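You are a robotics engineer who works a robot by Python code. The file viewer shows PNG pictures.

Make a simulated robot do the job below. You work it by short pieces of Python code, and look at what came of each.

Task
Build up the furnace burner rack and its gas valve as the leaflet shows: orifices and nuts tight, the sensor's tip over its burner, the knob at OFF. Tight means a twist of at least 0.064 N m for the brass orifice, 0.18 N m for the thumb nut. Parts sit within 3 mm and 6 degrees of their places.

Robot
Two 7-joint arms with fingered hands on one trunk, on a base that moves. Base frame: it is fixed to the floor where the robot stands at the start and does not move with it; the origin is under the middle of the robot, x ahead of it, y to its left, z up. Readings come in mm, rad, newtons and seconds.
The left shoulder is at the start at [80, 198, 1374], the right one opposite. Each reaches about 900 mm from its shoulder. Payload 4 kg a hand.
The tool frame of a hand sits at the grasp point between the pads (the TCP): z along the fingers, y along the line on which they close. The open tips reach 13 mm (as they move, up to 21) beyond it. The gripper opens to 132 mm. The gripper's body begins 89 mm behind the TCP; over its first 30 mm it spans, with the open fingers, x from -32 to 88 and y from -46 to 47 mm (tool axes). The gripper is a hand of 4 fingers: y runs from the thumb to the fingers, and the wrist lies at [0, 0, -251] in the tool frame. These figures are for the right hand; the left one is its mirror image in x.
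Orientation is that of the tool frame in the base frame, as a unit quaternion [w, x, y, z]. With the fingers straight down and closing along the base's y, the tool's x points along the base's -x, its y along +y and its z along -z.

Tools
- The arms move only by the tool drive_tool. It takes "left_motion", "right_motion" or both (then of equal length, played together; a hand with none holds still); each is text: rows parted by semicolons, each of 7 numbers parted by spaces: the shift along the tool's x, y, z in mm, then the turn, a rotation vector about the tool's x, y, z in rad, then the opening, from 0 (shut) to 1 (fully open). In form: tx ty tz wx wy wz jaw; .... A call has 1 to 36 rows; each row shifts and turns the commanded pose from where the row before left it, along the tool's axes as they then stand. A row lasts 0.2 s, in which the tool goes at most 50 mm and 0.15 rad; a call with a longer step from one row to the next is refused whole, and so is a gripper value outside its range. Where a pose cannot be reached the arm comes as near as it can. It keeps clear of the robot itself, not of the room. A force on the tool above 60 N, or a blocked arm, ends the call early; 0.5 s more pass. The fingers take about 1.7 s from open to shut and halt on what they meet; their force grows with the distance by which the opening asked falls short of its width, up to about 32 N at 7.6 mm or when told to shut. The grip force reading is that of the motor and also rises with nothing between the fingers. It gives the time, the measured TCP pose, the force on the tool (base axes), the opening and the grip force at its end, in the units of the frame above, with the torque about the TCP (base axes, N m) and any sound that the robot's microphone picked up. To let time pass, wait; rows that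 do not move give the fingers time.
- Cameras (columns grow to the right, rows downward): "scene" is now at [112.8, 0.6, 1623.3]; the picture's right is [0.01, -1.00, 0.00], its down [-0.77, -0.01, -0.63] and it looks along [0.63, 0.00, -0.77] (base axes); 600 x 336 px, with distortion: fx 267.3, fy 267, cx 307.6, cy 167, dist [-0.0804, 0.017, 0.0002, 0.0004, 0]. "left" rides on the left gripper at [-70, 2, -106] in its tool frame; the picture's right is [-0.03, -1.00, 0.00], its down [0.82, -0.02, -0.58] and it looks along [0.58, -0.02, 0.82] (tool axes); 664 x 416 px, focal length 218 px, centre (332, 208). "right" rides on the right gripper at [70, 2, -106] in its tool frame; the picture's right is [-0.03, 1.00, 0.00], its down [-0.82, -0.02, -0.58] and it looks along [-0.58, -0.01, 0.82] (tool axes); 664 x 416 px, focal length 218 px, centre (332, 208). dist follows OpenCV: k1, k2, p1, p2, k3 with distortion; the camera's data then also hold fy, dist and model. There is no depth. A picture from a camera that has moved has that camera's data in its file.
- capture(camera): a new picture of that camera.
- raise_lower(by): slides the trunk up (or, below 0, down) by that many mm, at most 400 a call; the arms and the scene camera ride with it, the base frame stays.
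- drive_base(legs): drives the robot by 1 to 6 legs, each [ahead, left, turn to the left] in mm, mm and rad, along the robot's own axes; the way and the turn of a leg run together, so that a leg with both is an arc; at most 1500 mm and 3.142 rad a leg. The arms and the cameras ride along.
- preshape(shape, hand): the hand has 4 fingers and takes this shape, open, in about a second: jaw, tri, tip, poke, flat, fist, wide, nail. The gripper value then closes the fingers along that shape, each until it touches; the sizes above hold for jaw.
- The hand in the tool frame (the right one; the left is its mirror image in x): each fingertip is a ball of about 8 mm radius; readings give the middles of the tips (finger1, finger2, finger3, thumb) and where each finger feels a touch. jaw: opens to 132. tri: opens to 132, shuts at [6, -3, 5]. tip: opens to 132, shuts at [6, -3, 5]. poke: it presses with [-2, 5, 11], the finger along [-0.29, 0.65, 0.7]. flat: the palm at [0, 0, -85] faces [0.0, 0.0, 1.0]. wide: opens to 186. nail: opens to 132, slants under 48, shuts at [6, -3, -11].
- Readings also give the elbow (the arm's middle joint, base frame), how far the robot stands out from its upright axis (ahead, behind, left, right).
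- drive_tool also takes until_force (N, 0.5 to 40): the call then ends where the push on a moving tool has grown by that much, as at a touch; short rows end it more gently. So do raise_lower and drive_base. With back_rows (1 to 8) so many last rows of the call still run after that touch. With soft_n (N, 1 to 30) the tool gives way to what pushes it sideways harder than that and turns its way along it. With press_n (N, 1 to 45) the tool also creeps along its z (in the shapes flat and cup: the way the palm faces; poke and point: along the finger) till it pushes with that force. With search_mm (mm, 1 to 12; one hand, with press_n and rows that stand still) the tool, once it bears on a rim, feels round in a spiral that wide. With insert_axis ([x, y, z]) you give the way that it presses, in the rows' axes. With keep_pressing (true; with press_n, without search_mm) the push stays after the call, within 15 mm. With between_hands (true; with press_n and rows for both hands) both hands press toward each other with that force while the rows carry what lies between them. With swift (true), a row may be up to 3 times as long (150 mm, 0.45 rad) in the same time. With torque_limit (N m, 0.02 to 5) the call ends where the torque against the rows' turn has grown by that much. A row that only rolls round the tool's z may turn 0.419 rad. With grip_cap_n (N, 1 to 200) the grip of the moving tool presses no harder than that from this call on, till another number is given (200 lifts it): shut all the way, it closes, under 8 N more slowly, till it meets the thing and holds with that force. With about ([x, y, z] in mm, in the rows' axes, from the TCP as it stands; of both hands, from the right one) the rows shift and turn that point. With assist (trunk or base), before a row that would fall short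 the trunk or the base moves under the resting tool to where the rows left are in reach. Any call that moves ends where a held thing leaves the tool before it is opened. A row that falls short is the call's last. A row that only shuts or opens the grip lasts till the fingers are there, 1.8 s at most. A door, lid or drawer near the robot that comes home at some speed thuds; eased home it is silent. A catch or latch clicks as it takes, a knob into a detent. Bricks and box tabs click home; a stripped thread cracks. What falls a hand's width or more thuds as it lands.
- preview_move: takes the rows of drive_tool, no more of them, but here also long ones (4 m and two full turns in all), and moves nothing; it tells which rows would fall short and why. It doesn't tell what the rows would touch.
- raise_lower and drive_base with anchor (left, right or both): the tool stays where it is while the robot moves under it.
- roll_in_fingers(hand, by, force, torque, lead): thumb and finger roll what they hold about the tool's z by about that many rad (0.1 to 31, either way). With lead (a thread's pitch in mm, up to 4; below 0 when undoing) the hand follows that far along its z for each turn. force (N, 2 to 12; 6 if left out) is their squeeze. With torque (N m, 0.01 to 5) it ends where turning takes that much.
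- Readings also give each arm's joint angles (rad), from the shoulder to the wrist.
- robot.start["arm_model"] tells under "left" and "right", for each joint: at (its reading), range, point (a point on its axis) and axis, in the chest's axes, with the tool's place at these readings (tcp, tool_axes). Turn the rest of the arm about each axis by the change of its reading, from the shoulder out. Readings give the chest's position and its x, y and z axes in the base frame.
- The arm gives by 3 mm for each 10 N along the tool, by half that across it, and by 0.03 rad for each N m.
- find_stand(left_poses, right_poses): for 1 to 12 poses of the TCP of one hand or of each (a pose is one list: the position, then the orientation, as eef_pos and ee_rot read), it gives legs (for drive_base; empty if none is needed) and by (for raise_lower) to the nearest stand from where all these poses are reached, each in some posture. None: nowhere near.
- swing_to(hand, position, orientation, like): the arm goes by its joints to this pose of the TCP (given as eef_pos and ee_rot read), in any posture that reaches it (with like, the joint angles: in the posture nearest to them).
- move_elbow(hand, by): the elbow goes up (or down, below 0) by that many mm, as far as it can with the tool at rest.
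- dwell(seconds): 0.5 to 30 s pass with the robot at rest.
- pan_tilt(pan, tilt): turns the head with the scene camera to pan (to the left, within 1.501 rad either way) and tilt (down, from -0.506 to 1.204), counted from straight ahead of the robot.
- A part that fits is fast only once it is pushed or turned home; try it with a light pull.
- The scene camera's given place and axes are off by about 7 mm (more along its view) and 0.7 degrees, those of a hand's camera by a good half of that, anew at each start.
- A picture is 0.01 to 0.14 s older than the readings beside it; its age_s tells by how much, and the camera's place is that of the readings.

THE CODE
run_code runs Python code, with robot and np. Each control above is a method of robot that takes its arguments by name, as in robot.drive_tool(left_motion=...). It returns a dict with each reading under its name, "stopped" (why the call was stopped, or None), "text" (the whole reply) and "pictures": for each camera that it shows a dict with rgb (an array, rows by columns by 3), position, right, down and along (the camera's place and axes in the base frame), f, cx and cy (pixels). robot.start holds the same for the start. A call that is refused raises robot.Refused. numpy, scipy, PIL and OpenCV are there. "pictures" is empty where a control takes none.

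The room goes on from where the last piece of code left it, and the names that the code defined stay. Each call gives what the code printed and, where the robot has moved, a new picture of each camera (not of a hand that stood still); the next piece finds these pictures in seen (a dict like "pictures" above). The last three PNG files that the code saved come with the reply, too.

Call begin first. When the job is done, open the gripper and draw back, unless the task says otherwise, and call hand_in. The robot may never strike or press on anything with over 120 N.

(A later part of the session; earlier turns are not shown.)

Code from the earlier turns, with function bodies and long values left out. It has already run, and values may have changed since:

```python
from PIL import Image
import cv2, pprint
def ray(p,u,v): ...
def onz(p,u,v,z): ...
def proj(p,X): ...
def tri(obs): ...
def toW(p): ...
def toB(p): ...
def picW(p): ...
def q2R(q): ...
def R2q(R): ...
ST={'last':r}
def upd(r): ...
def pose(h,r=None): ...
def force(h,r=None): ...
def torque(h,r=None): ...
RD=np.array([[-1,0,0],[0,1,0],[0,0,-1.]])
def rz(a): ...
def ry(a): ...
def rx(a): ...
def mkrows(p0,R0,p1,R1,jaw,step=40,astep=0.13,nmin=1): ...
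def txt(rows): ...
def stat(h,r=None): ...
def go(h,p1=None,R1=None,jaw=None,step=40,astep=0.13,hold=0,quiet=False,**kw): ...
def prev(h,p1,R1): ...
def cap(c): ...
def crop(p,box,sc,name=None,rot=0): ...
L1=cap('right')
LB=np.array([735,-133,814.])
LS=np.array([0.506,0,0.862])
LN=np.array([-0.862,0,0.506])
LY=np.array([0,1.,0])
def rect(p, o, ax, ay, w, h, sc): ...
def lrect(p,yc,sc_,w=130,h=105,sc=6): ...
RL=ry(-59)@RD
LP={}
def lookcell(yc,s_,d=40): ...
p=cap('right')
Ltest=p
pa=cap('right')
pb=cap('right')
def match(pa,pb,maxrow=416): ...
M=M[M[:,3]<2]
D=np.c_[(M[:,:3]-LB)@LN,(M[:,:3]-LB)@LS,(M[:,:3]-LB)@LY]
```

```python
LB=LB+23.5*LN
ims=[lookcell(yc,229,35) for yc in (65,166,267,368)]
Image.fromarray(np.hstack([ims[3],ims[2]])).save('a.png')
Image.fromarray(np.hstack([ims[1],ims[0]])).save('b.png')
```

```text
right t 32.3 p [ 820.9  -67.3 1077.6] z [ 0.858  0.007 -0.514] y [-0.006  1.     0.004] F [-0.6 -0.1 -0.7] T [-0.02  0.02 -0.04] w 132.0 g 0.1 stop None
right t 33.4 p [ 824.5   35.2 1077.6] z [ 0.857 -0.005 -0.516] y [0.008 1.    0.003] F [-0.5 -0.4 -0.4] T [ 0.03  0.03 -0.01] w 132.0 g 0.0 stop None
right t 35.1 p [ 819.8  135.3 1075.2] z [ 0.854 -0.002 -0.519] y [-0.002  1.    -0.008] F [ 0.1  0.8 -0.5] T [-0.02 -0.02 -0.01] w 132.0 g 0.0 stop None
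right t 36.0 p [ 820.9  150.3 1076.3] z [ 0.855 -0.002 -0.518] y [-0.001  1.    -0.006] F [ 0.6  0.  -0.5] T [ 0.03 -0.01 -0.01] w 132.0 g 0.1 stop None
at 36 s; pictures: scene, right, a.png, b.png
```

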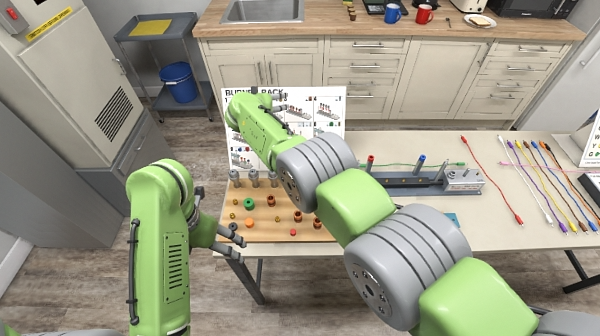

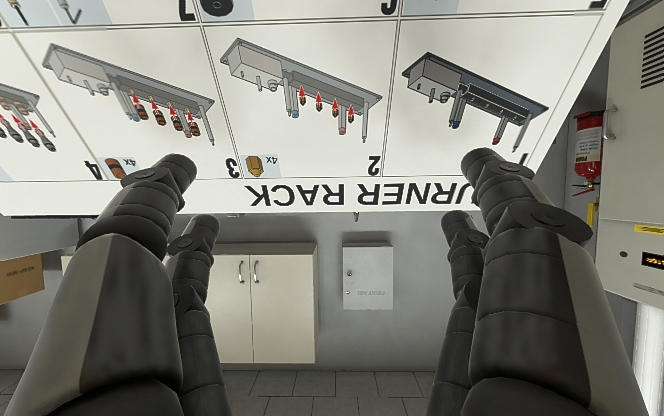

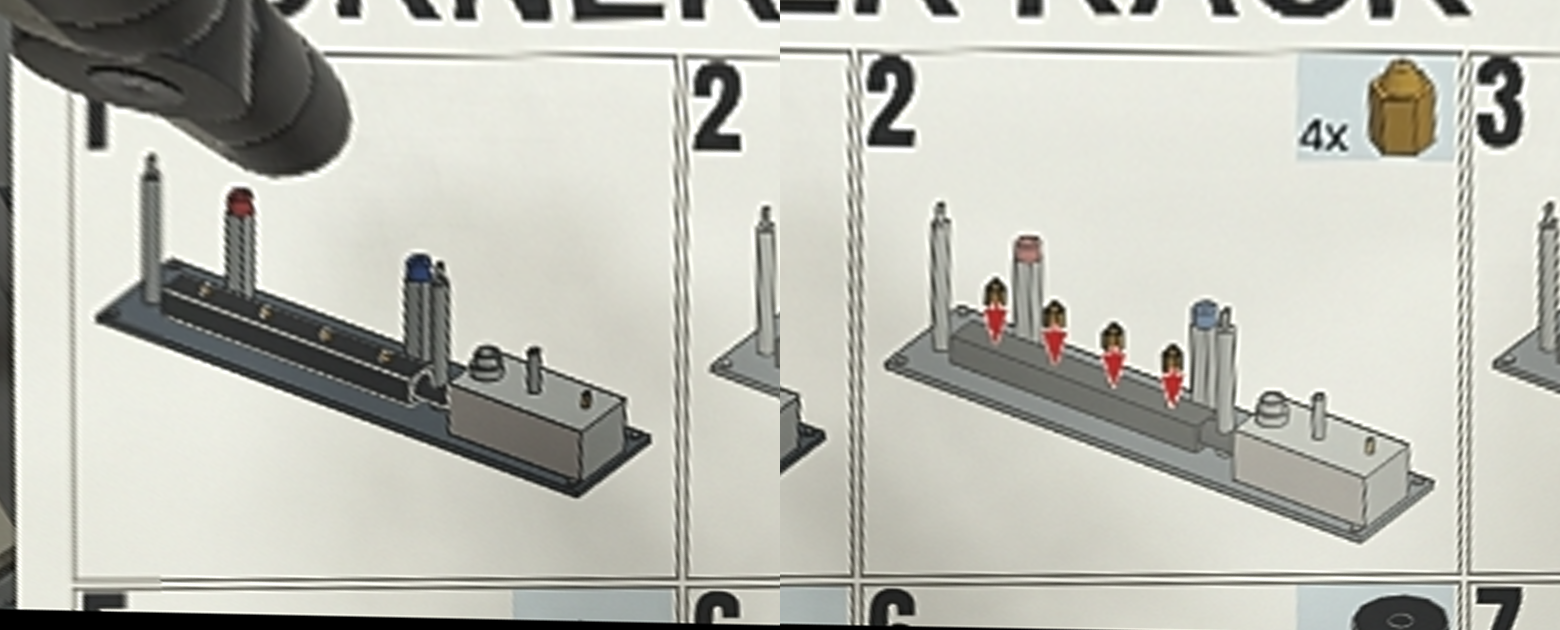

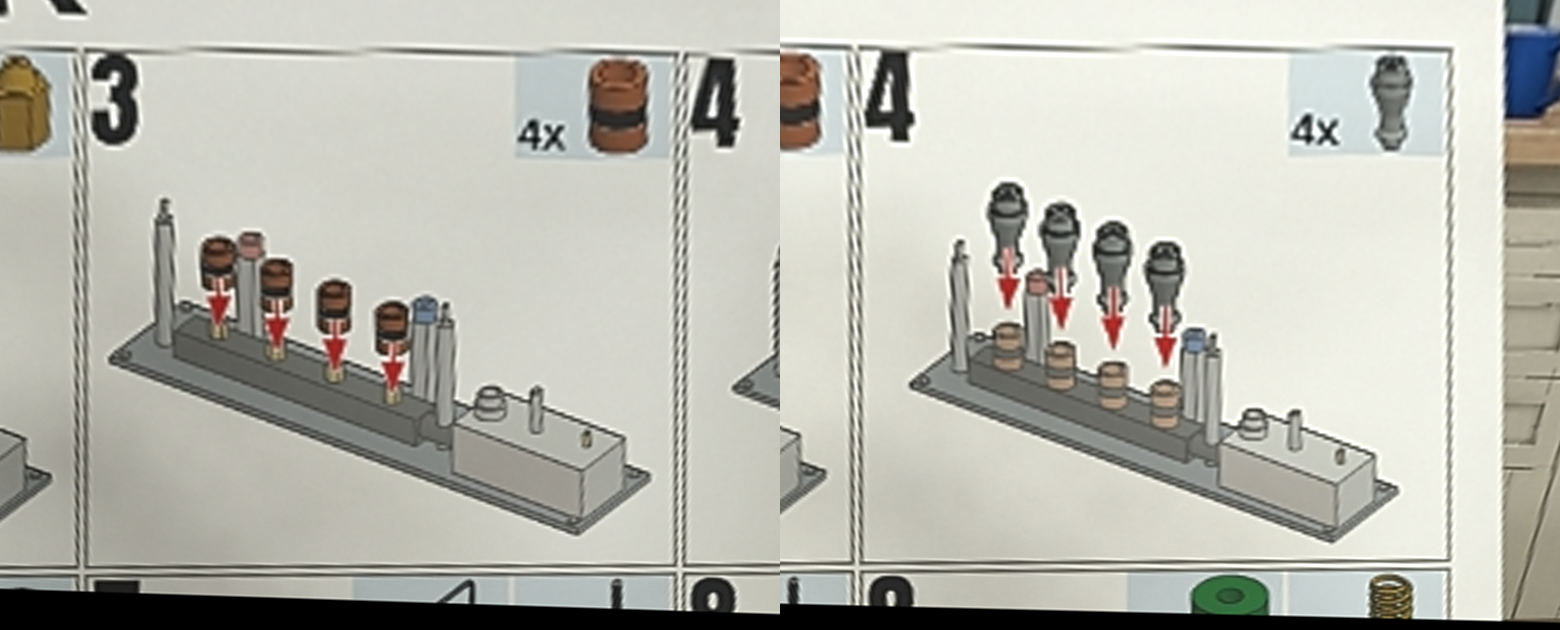

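```python
ims=[lookcell(yc,146,35) for yc in (300,267,166,65)]
ims[0]=lrect(LP[(300,146)],368,146)
Image.fromarray(np.hstack([ims[0],ims[1]])).save('a.png')
Image.fromarray(np.hstack([ims[2],ims[3]])).save('b.png')
```

```text
right t 37.9 p [ 778.   165.5 1006.2] z [ 0.858  0.005 -0.513] y [-0.003  1.     0.004] F [-0.2  0.5  0. ] T [-0.02 -0.04 -0.01] w 132.0 g 0.2 stop None
right t 39.2 p [ 777.4  134.  1007. ] z [ 0.86   0.005 -0.511] y [-0.004  1.     0.003] F [ 0.2 -0.2  0.1] T [-0.02 -0.01  0.01] w 132.0 g 0.1 stop None
right t 40.3 p [ 778.9   32.8 1004.2] z [ 0.856  0.004 -0.517] y [-0.005  1.     0.001] F [ 0.3 -0.5 -0.9] T [ 0.01 -0.01  0.03] w 132.0 g 0.0 stop None
right t 41.5 p [ 780.9  -67.6 1007.6] z [ 0.855 -0.002 -0.518] y [ 0.002  1.    -0.   ] F [-0.8 -0.7 -0.6] T [ 0.03 -0.    0.  ] w 132.0 g 0.0 stop None
at 42 s; pictures: scene, right, a.png, b.png
```

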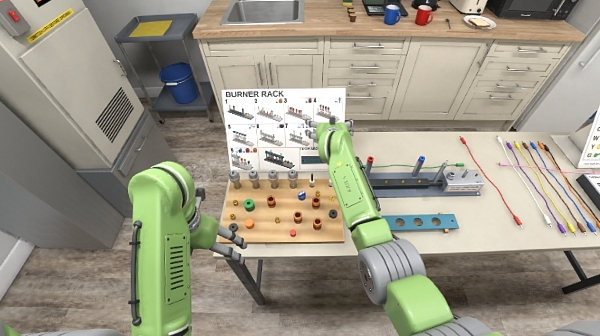

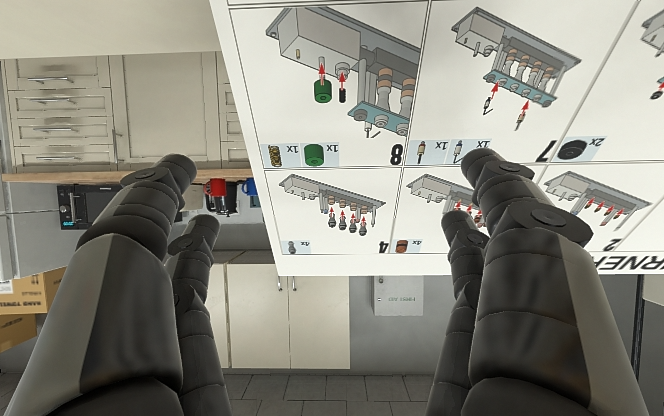

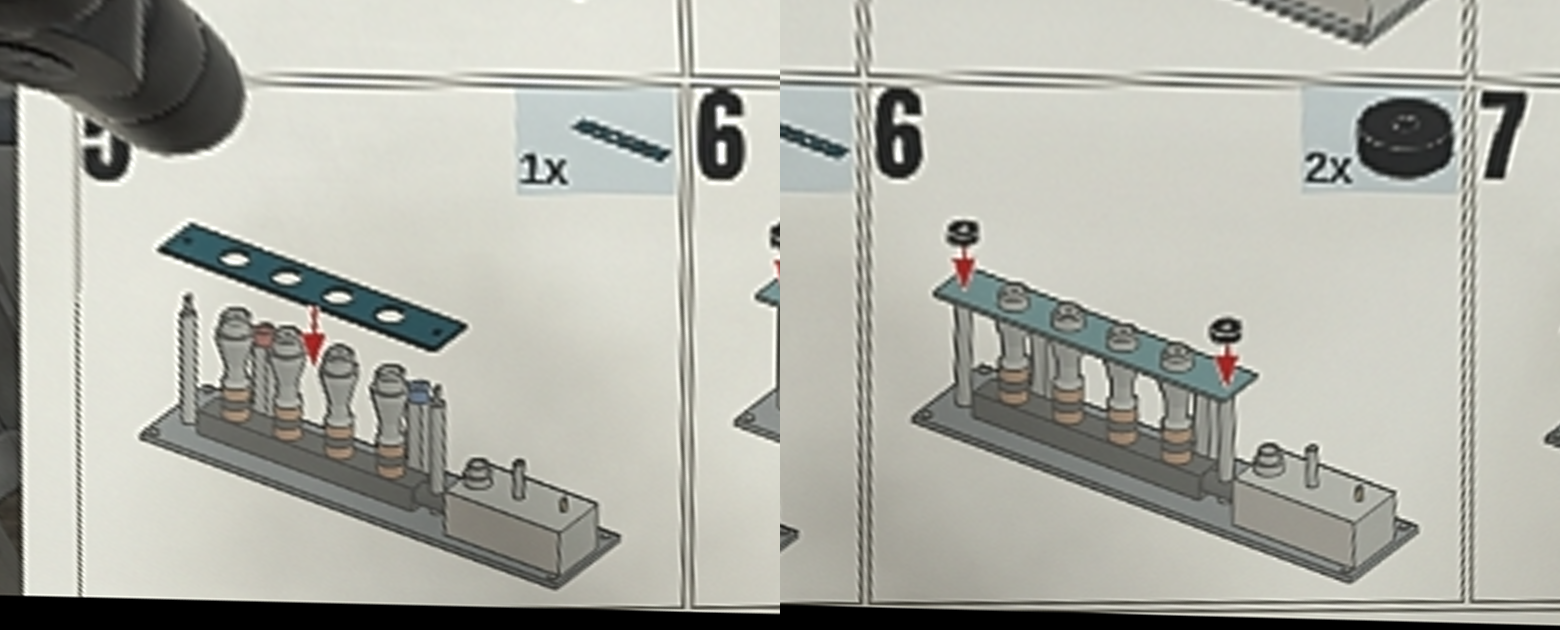

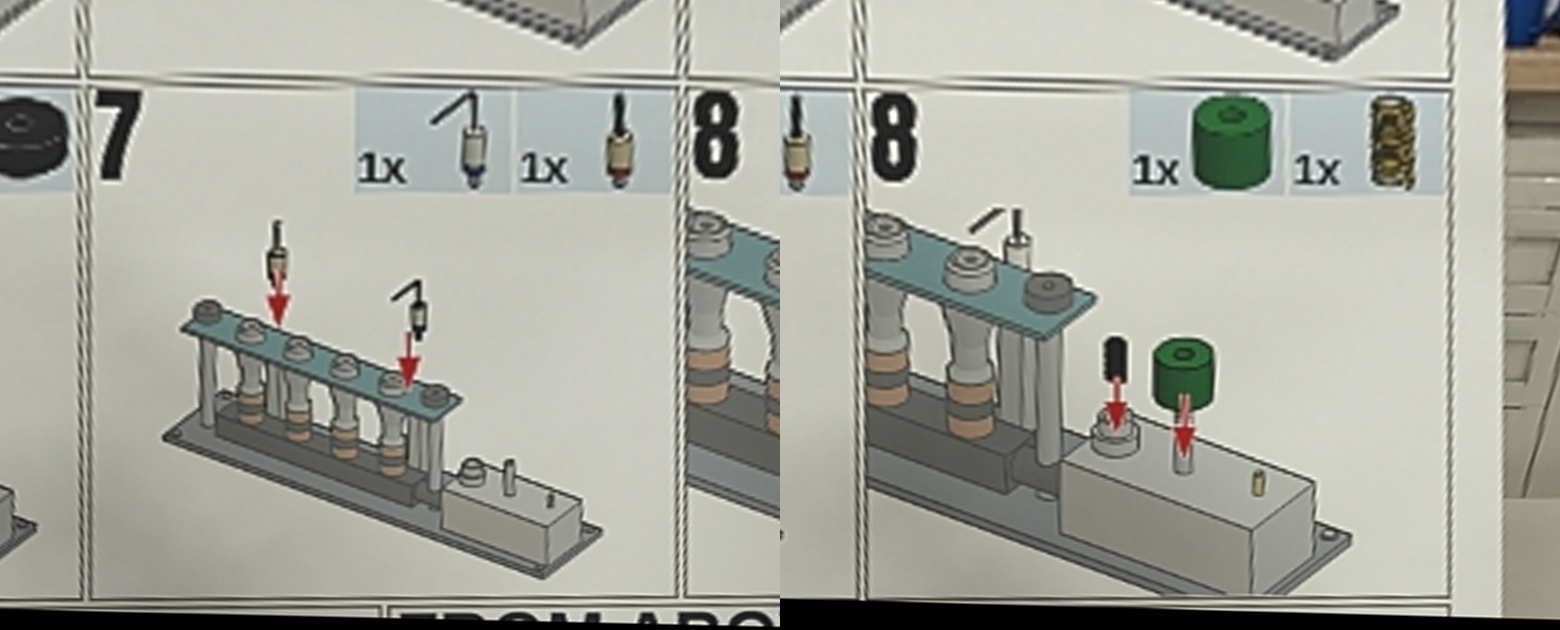

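```python
RL2=ry(-38)@RD
out=[]
for yc in (85,230,320):
    go('right',LB+LY*yc+LS*125+LN*35,RL2); LP[(yc,53)]=cap('right')
Image.fromarray(lrect(LP[(85,53)],90,53,170,100,8)).save('a.png')
Image.fromarray(lrect(LP[(230,53)],240,53,170,100,8)).save('b.png')
Image.fromarray(lrect(LP[(320,53)],365,53,130,100,8)).save('c.png')
```

```text
right t 43.0 p [749.1 -49.5 949.7] z [ 0.615 -0.008 -0.789] y [ 0.007  1.    -0.005] F [-0.8  0.5 -0.6] T [-0.01 -0.    0.01] w 132.0 g 0.0 stop None
right t 44.4 p [745.8  99.8 952.6] z [ 0.613  0.001 -0.79 ] y [-0.002  1.    -0.   ] F [ 0.2 -0.2 -0.3] T [ 0.   -0.01  0.03] w 132.0 g 0.1 stop None
right t 45.6 p [748.3 135.1 951.5] z [ 0.621  0.003 -0.784] y [-0.003  1.     0.002] F [-0.1  0.2 -0.1] T [0.01 0.02 0.01] w 132.0 g 0.1 stop None
at 46 s; pictures: scene, right, a.png, b.png, c.png
```

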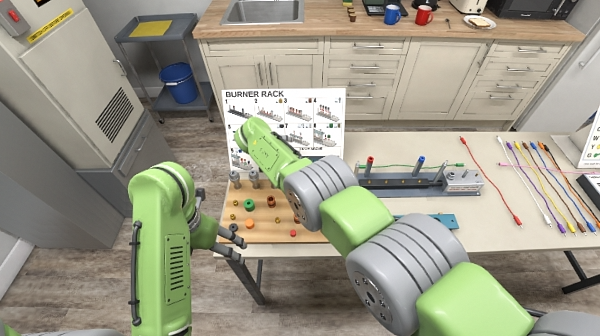

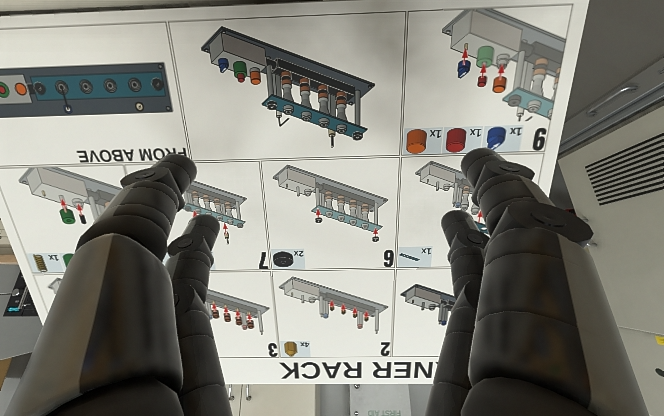

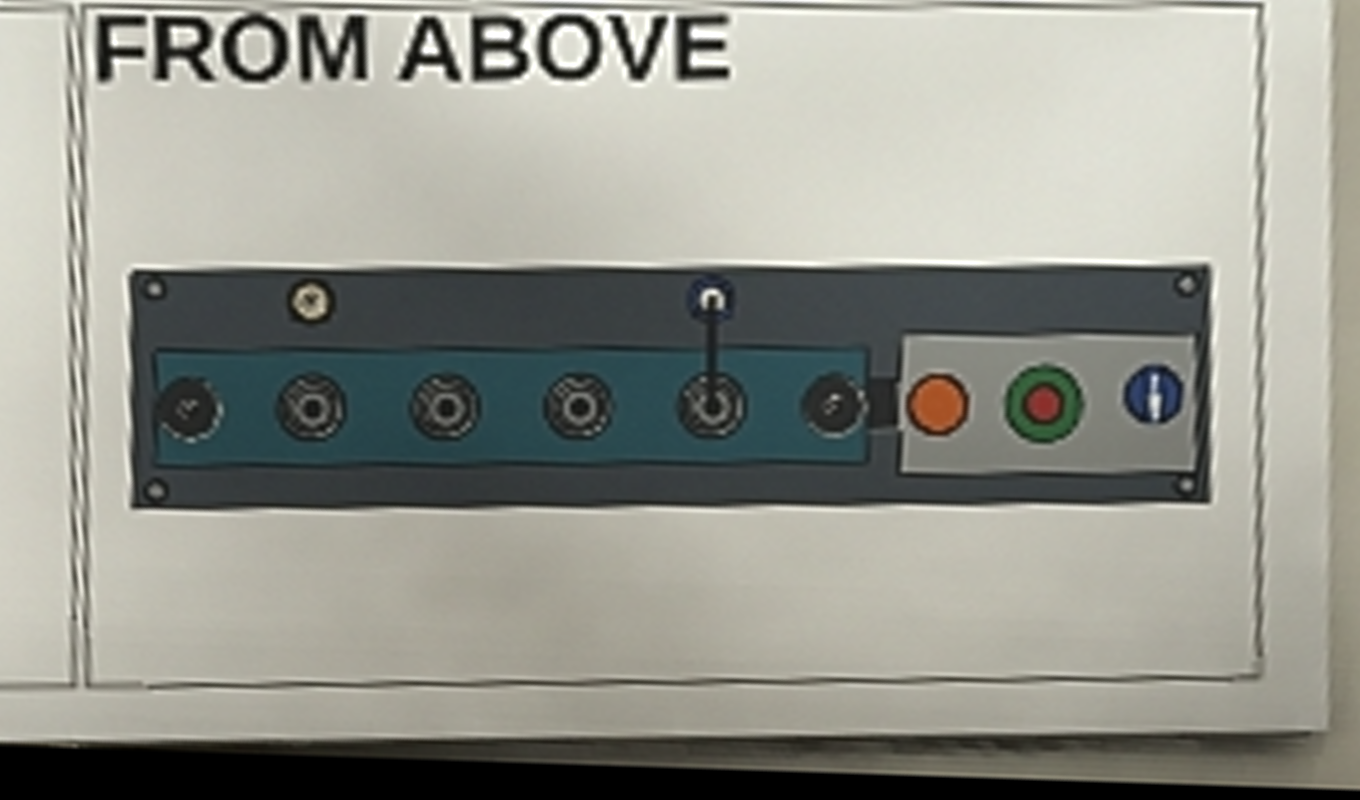

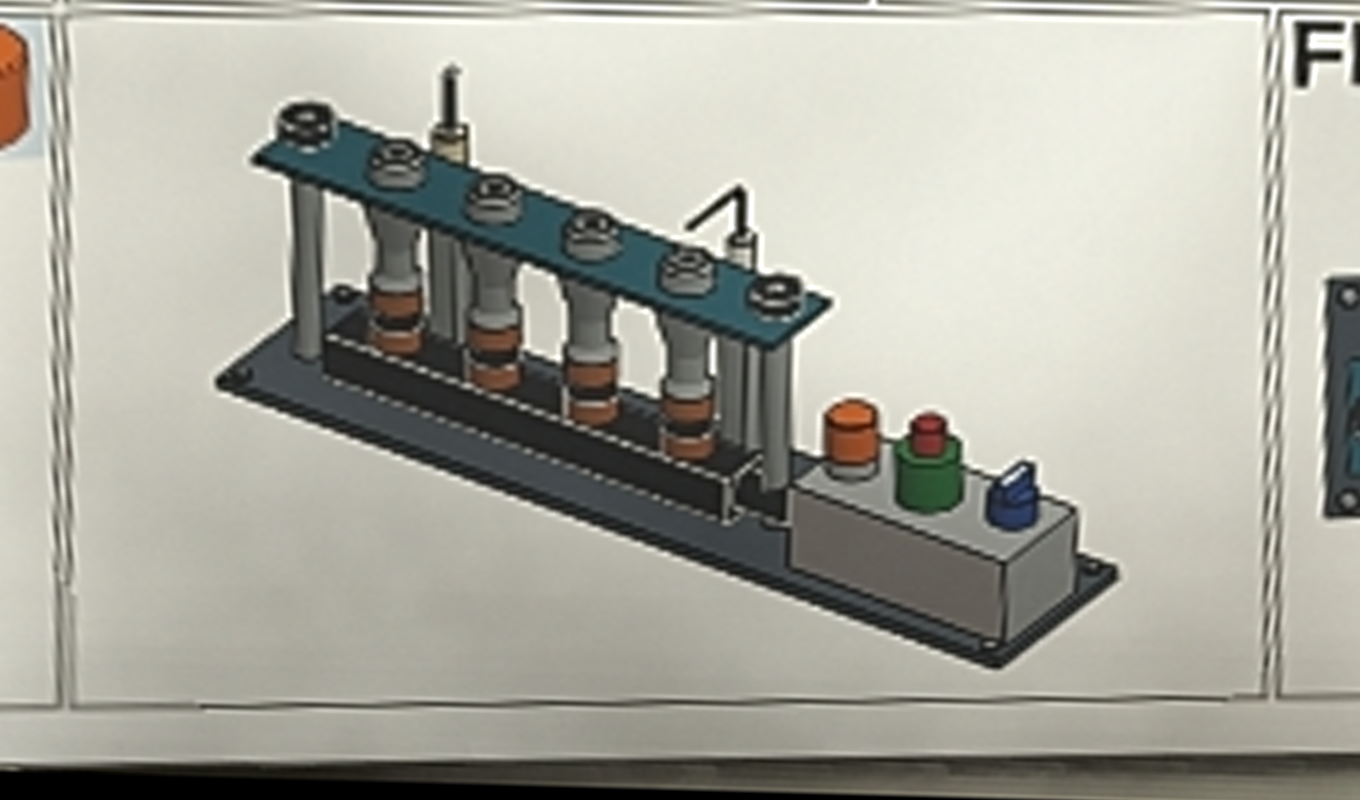

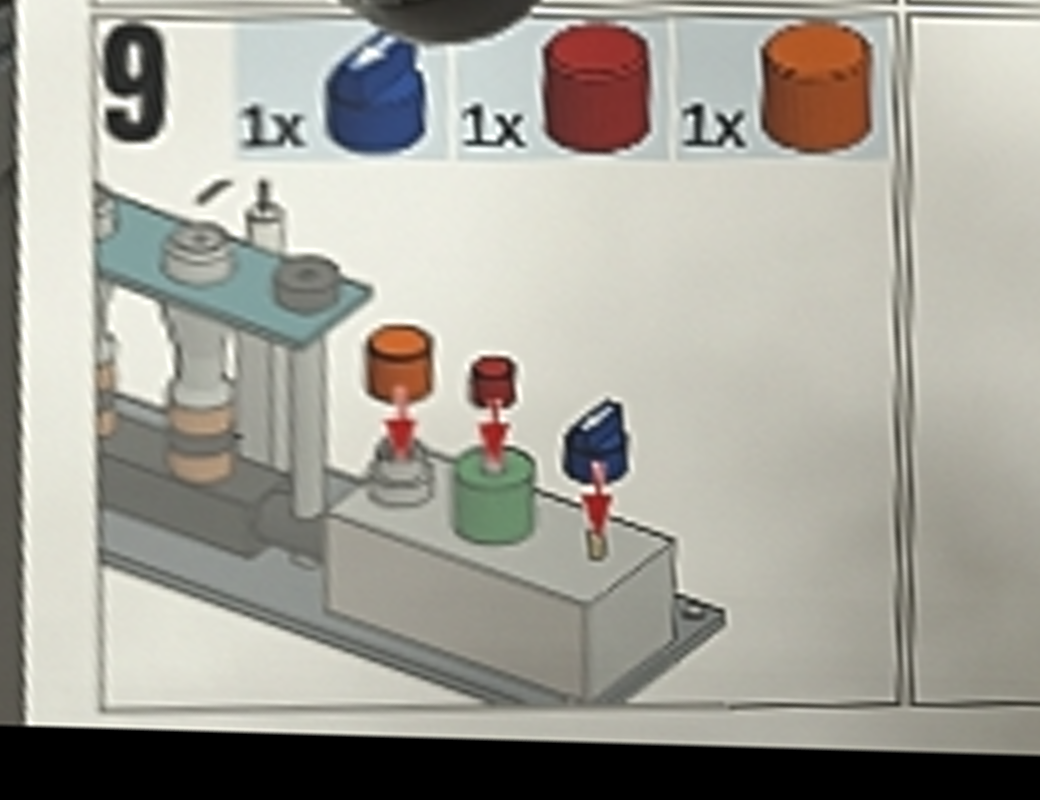

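```python
go('right',[640,100,1000],ry(-10)@RD)
go('right',[560,110,960],RD); T1=cap('right')
go('right',[560,-30,960],RD); T2=cap('right')
crop(T1,(100,0,564,300),3,'a.png',180);crop(T2,(100,0,564,300),3,'b.png',180)
for i in range(2):
    r=upd(robot.dwell(seconds=0.5)); print(r['right_eef_pos'],r['right_ee_rot'],robot.capture(camera='right')['pictures']['right']['position'])
for i in range(3):
    r=upd(robot.drive_tool(right_motion='0 0 0 0 0 0 1')); print(r['right_eef_pos'],r['right_ee_rot'],r['pictures']['right']['position'],r['right_joint angles'])
```

```text
right t 47.5 p [ 637.5   98.3 1000.2] z [ 0.172  0.002 -0.985] y [-0.004  1.     0.001] F [ 0.1 -0.1  0. ] T [-0.03 -0.02  0.01] w 132.0 g 0.0 stop None
right t 48.7 p [560.  111.8 960.1] z [-0.002  0.001 -1.   ] y [0.002 1.    0.001] F [-0.2  0.4 -0.2] T [ 0.    0.   -0.05] w 132.0 g 0.1 stop None
right t 50.5 p [560.4 -31.3 960.3] z [-0.001 -0.004 -1.   ] y [ 0.002  1.    -0.004] F [-0.3  0.3  0.5] T [-0.01  0.01  0.01] w 132.0 g 0.0 stop None
[799.8, -26.9, 960.2] [0.001, -0.638, 0.77, -0.002] [ 784.7  -95.4 1067.5]
[799.8, -26.9, 960.1] [0.001, -0.638, 0.77, -0.002] [ 784.7  -95.4 1067.5]
Traceback (most recent call last):
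  File "code16", line 9, in <module>
    r=upd(robot.drive_tool(right_motion='0 0 0 0 0 0 1')); print(r['right_eef_pos'],r['right_ee_rot'],r['pictures']['right']['position'],r['right_joint angles'])
                                                                                                      ~~~~~~~~~~~~~^^^^^^^^^
KeyError: 'right'
at 52 s; pictures: scene, right, a.png, b.png
```

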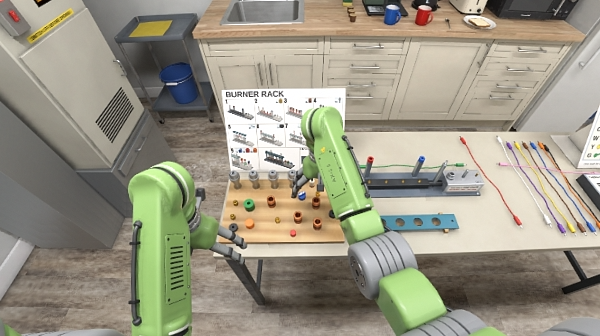

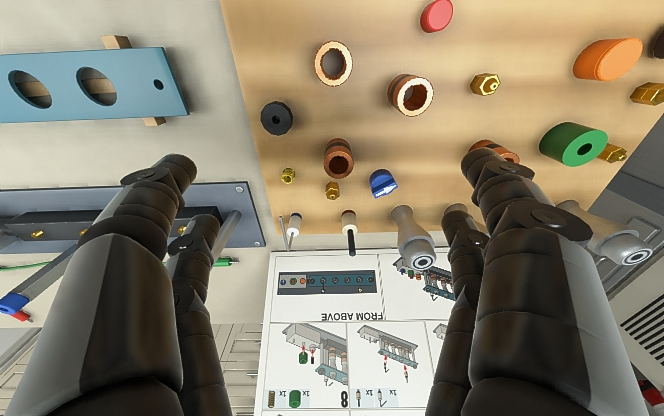

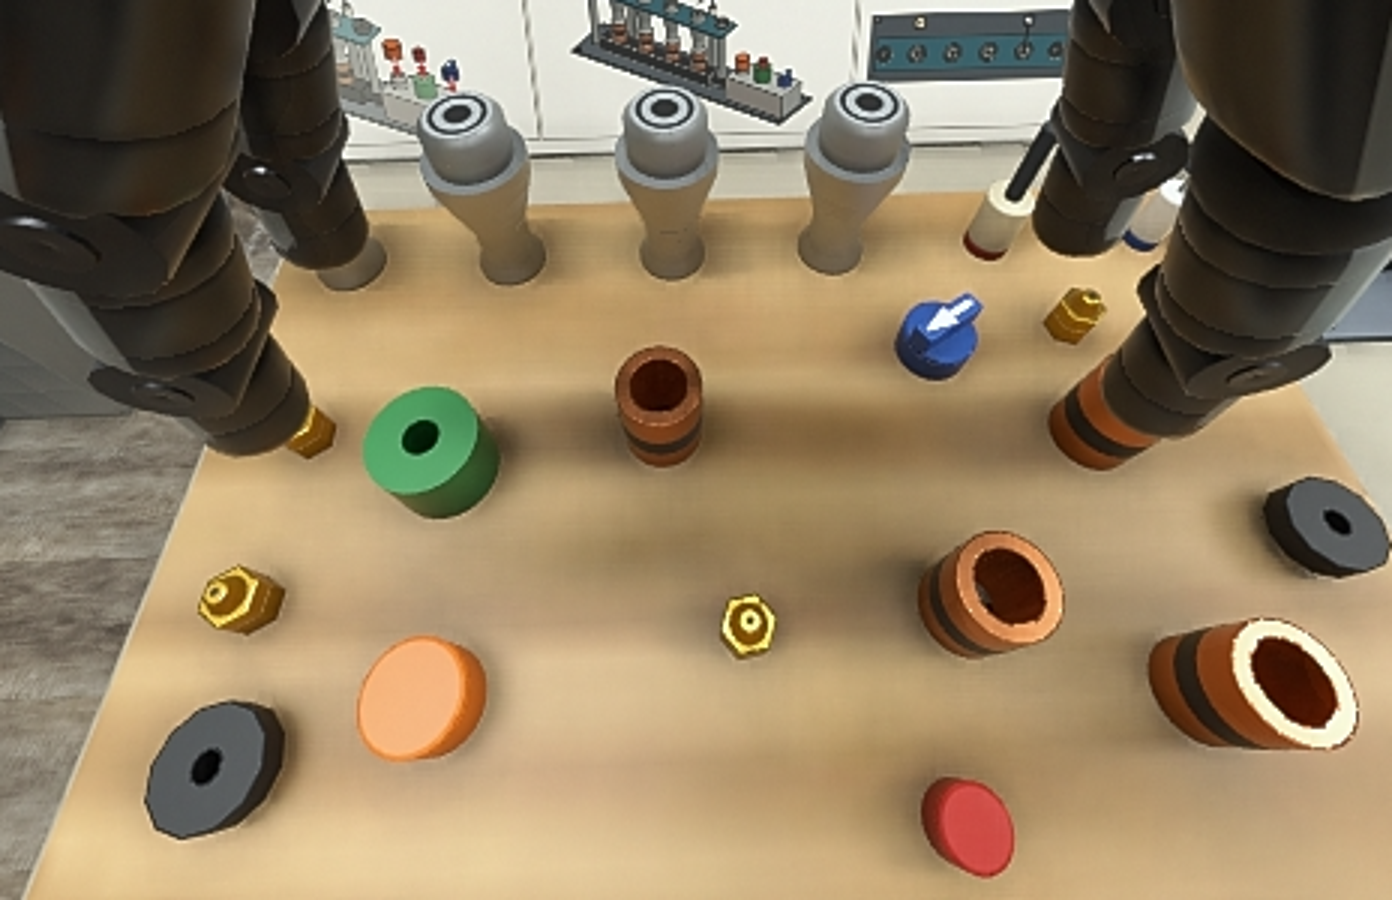

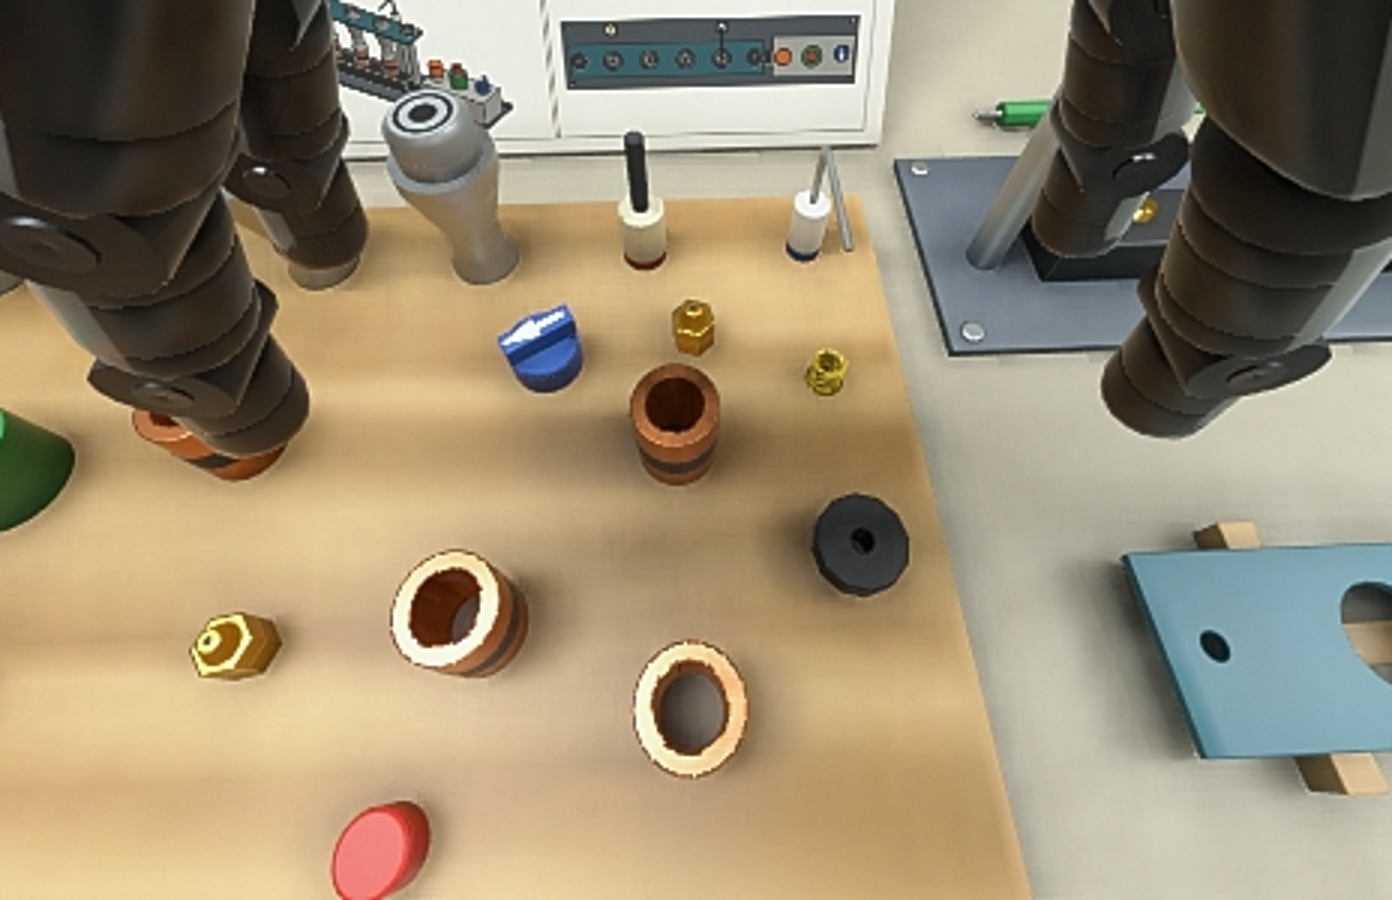

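```python
go('right',[560,-30,1010],RD)
go('right',[640,-230,1010],RD); T3=cap('right')
go('right',[640,-380,1010],RD); T4=cap('right')
go('right',[660,-540,1000],RD); T5=cap('right')
crop(T3,(100,0,564,300),3,'a.png',180);crop(T4,(100,0,564,300),3,'b.png',180);crop(T5,(200,30,464,200),5,'c.png',180)
for i in range(3):
    r=upd(robot.drive_tool(right_motion='0 0 0 0 0 0 1')); print(r['right_eef_pos'],r['right_ee_rot'],r['right_joint angles'])
```

```text
right t 52.6 p [ 558.5  -30.3 1009.7] z [ 0.002 -0.004 -1.   ] y [ 0.004  1.    -0.004] F [-0.2 -0.6 -0.3] T [-0.02  0.01  0.01] w 132.0 g 0.0 stop None
right t 54.5 p [ 640.8 -229.5 1009.5] z [-0.     0.003 -1.   ] y [-0.001  1.     0.003] F [-0.6  0.1 -0.1] T [ 0.02 -0.01  0.02] w 132.0 g 0.0 stop None
right t 56.3 p [ 641.4 -381.2 1007.5] z [-0.001  0.006 -1.   ] y [0.002 1.    0.006] F [ 0.4 -0.1  0.1] T [-0.01  0.01 -0.04] w 132.0 g 0.0 stop None
right t 57.5 p [ 651.8 -478.6 1006.1] z [-0.002  0.001 -1.   ] y [-0.005  1.     0.001] F [-0.4  0.7  0. ] T [-0.01 -0.   -0.02] w 132.0 g 0.0 stop None
[1257.6, -16.8, 1004.8] [0.0, -0.641, 0.768, 0.0] [0.461, 1.328, -0.115, 0.318, 2.555, 1.852, 0.522]
[1257.3, -16.8, 1004.9] [0.0, -0.641, 0.768, 0.0] [0.461, 1.328, -0.115, 0.318, 2.555, 1.852, 0.522]
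[1257.4, -16.8, 1004.9] [0.0, -0.641, 0.768, 0.0] [0.461, 1.328, -0.115, 0.318, 2.555, 1.852, 0.522]
at 59 s; pictures: scene, right, a.png, b.png, c.png
```

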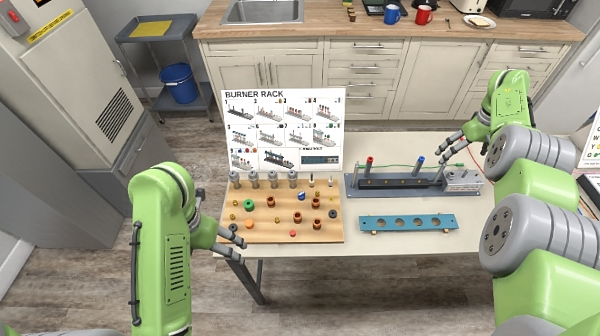

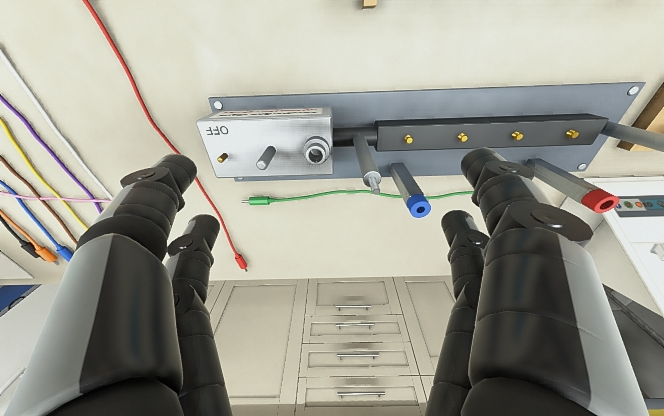

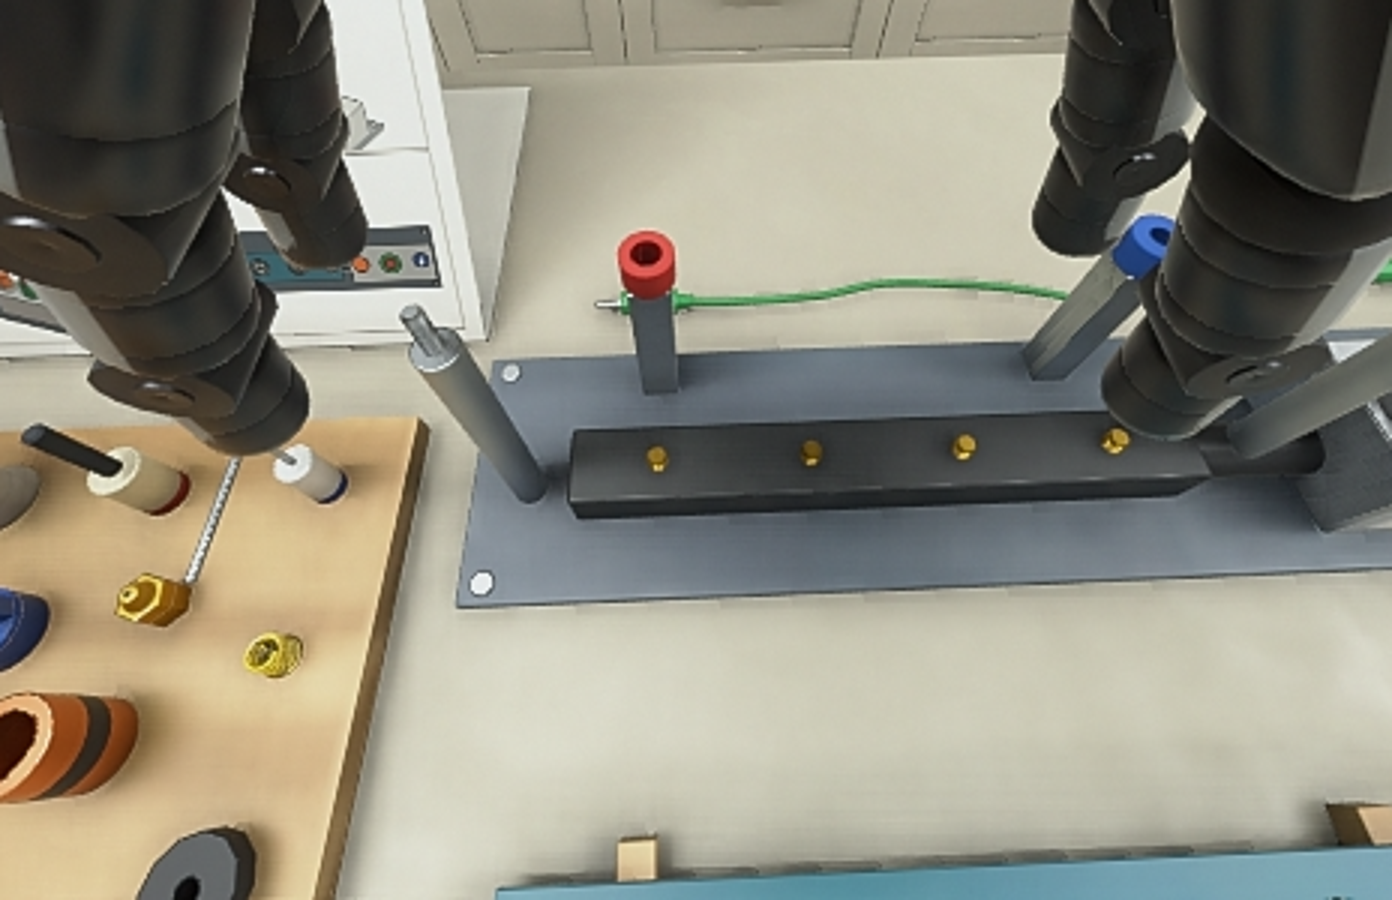

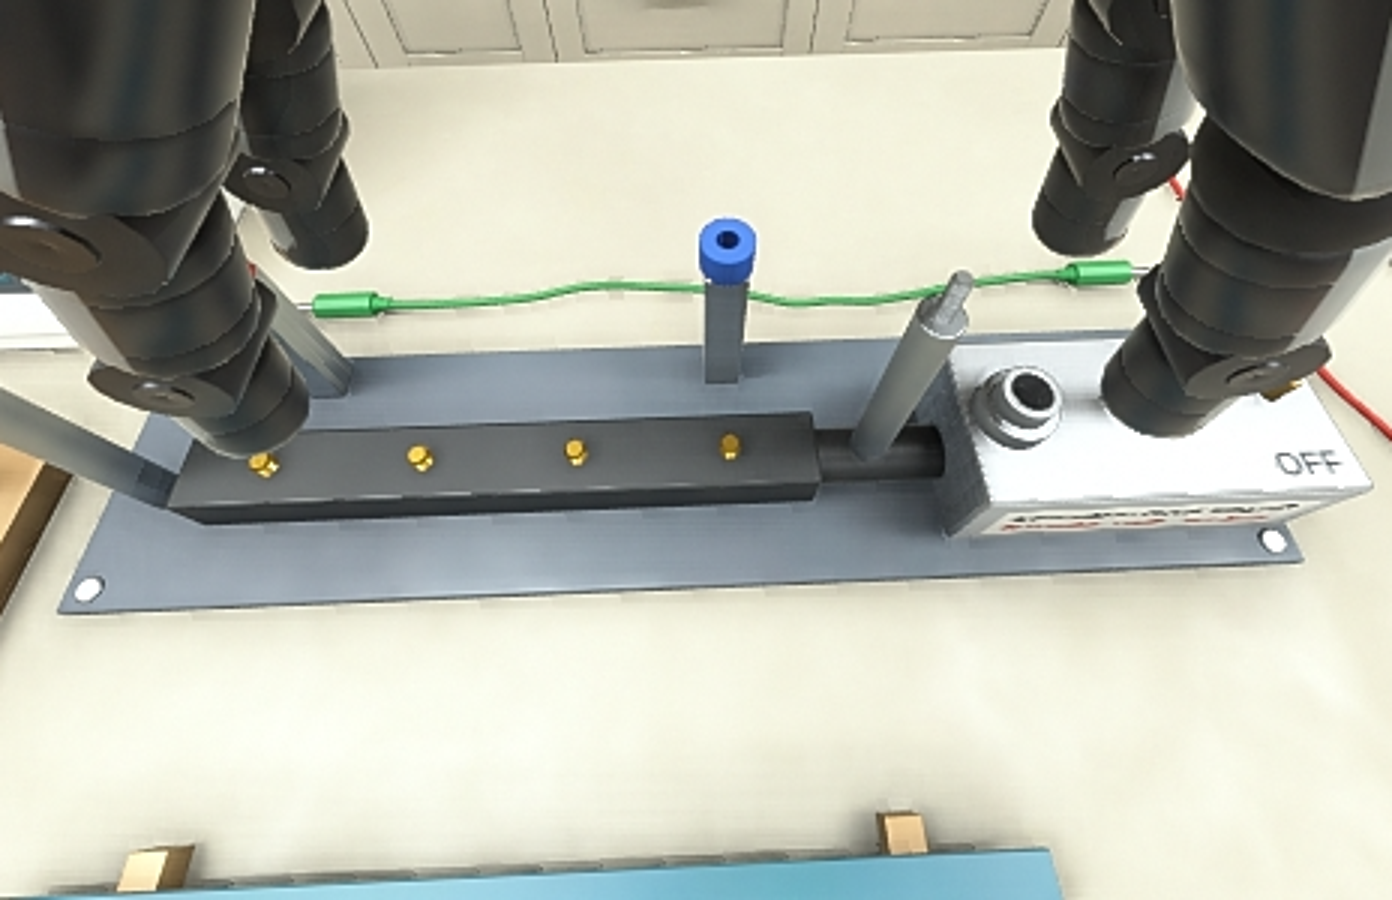

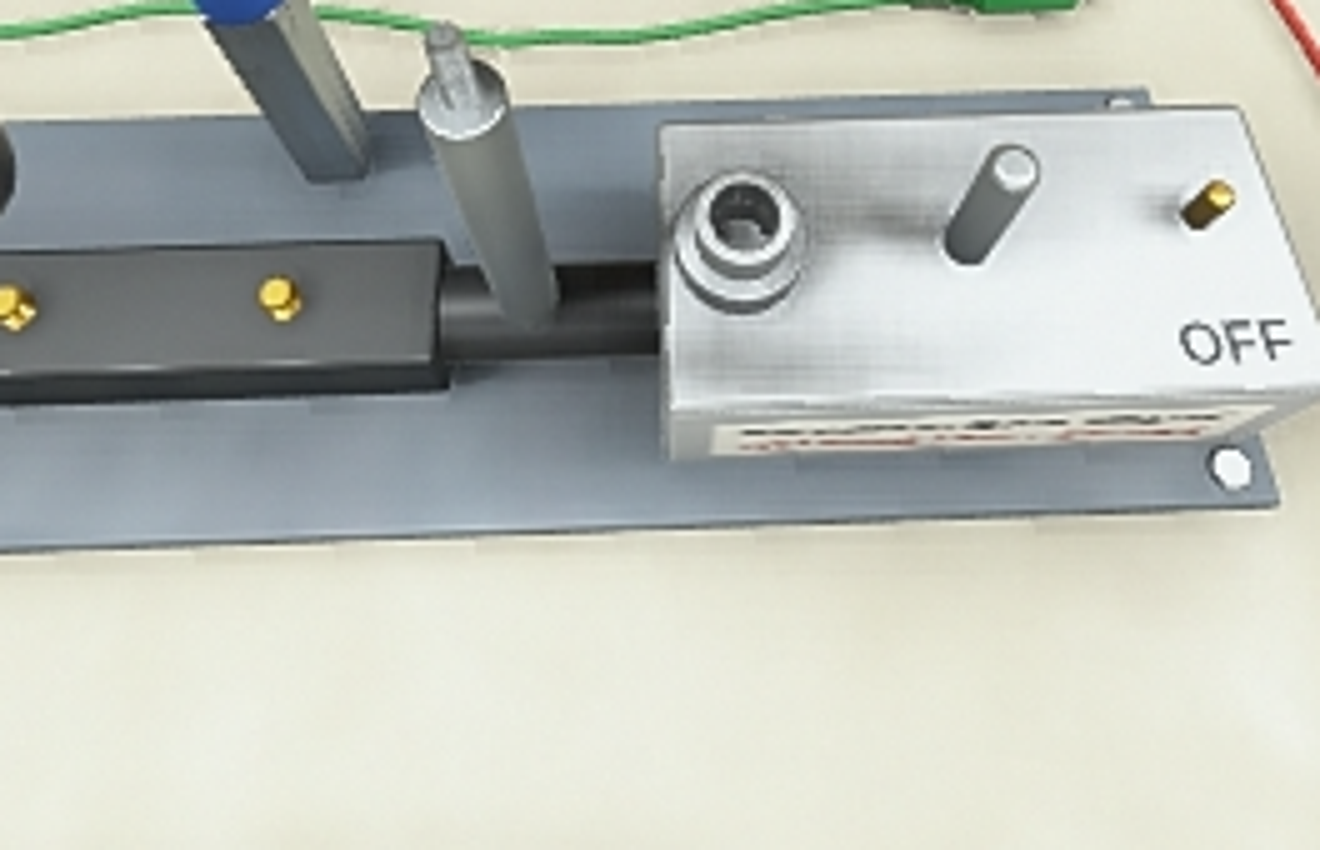

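```python
go('right',[600,-250,1100],RD)
prev('left',[420,330,1100],RD)
prev('left',[440,480,1150],rz(30)@RD)
```

```text
right t 61.4 p [ 601.6 -252.6 1098.8] z [ 0.  0. -1.] y [-0.003  1.     0.   ] F [-0.3  0.9  0. ] T [-0.02  0.03  0.03] w 132.0 g 0.0 stop None
left hand would fall short: row 1, 2, 3 (row 1: the arm would meet the robot's body; short by 50.0 mm and 0.0 rad; no clear posture reaches the last pose from here; it does with the base -100.0 mm ahead and 0.0 to the left; it does with the tool turned by [0.209, 0.14, 0.0] rad about the base axes; with assist the robot looks for a place from which the rows are in reach)
left fingertips at the last pose, as now bent (base frame): [[350.0, -64.0, 1097.0], [343.0, -99.0, 1097.0], [489.0, -127.0, 1096.0], [496.0, -91.0, 1096.0]]
left hand would fall short: row 1, 2, 3, 4, 5, 6 (row 1: the arm would meet the robot's body; short by 51.0 mm and 0.087 rad; the last pose is in reach with the trunk moved by 50.0 mm; with assist the robot looks for a place from which the rows are in reach)
left fingertips at the last pose, as now bent (base frame): [[200.0, -56.0, 1147.0], [212.0, -89.0, 1147.0], [352.0, -40.0, 1146.0], [340.0, -6.0, 1147.0]]
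at 61 s; pictures: scene, right
```

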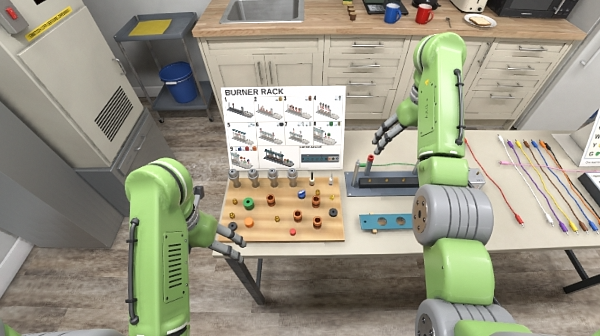

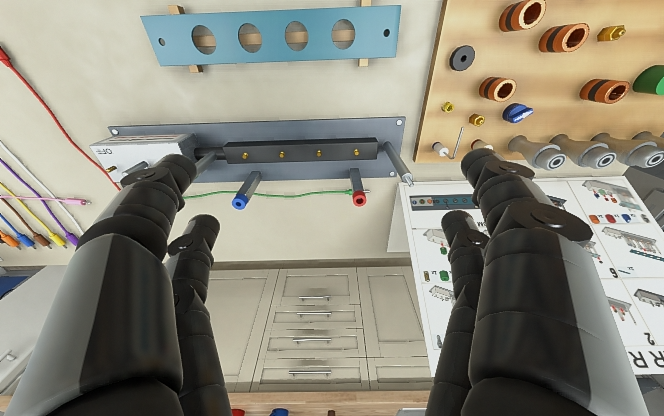

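```python
go('left',[470,226,1060],RD)
prev('left',[420,520,1120],rz(40)@RD)
```

```text
left t 62.2 p [ 388.5  226.7 1032.8] z [ 0.004 -0.001 -1.   ] y [-0.001  1.    -0.001] F [ 0.6 -0.1 -0.3] T [0.01 0.   0.01] w 132.0 g 0.1 stop None
left hand would fall short: row 1, 2, 3, 4, 5, 6 (row 1: the arm would meet the robot's body; short by 44.0 mm and 0.087 rad; another posture of the arm reaches the last pose; with assist the robot looks for a place from which the rows are in reach)
left fingertips at the last pose, as now bent (base frame): [[160.0, -84.0, 1116.0], [178.0, -115.0, 1116.0], [307.0, -42.0, 1116.0], [289.0, -11.0, 1116.0]]
at 62 s; pictures: scene, left
```

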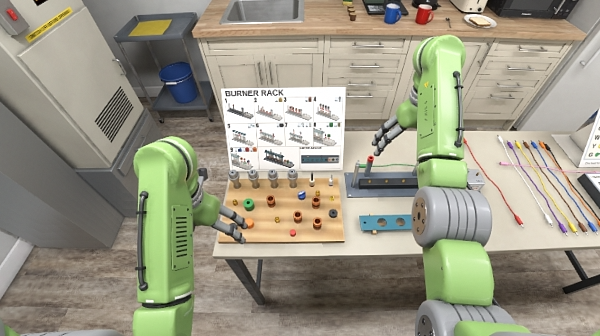

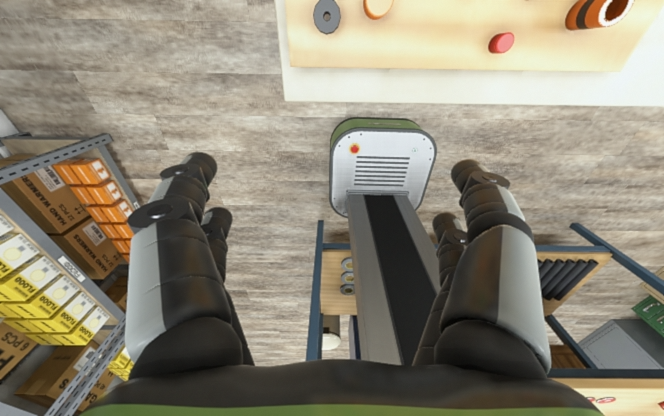

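```python
print(ST['last']['left_joint angles'],ST['last']['right_joint angles'])
prev('left',[500,226,1080],ry(-40)@RD)
prev('left',[500,400,1100],rz(20)@ry(-40)@RD)
prev('left',[420,226,1033],ry(-20)@RD)
```

```text
[0.094, -0.86, 1.679, 1.253, 1.833, 2.878, -2.974] [0.108, 0.393, 1.112, 0.562, 1.833, 2.875, 0.15]
every row is in reach
left fingertips at the last pose, as now bent (base frame): [[467.0, -8.0, 1089.0], [462.0, -35.0, 1065.0], [608.0, -62.0, 1065.0], [613.0, -35.0, 1088.0]]
left hand would fall short: row 1, 2, 3, 4 (row 1: the arm would meet the robot's body; short by 44.0 mm and 0.157 rad; another posture of the arm reaches the last pose; with assist the robot looks for a place from which the rows are in reach)
left fingertips at the last pose, as now bent (base frame): [[290.0, -2.0, 1109.0], [295.0, -29.0, 1086.0], [441.0, -5.0, 1086.0], [436.0, 22.0, 1109.0]]
every row is in reach
left fingertips at the last pose, as now bent (base frame): [[453.0, -85.0, 1035.0], [447.0, -118.0, 1023.0], [592.0, -145.0, 1022.0], [598.0, -112.0, 1035.0]]
at 62 s; pictures: scene
```

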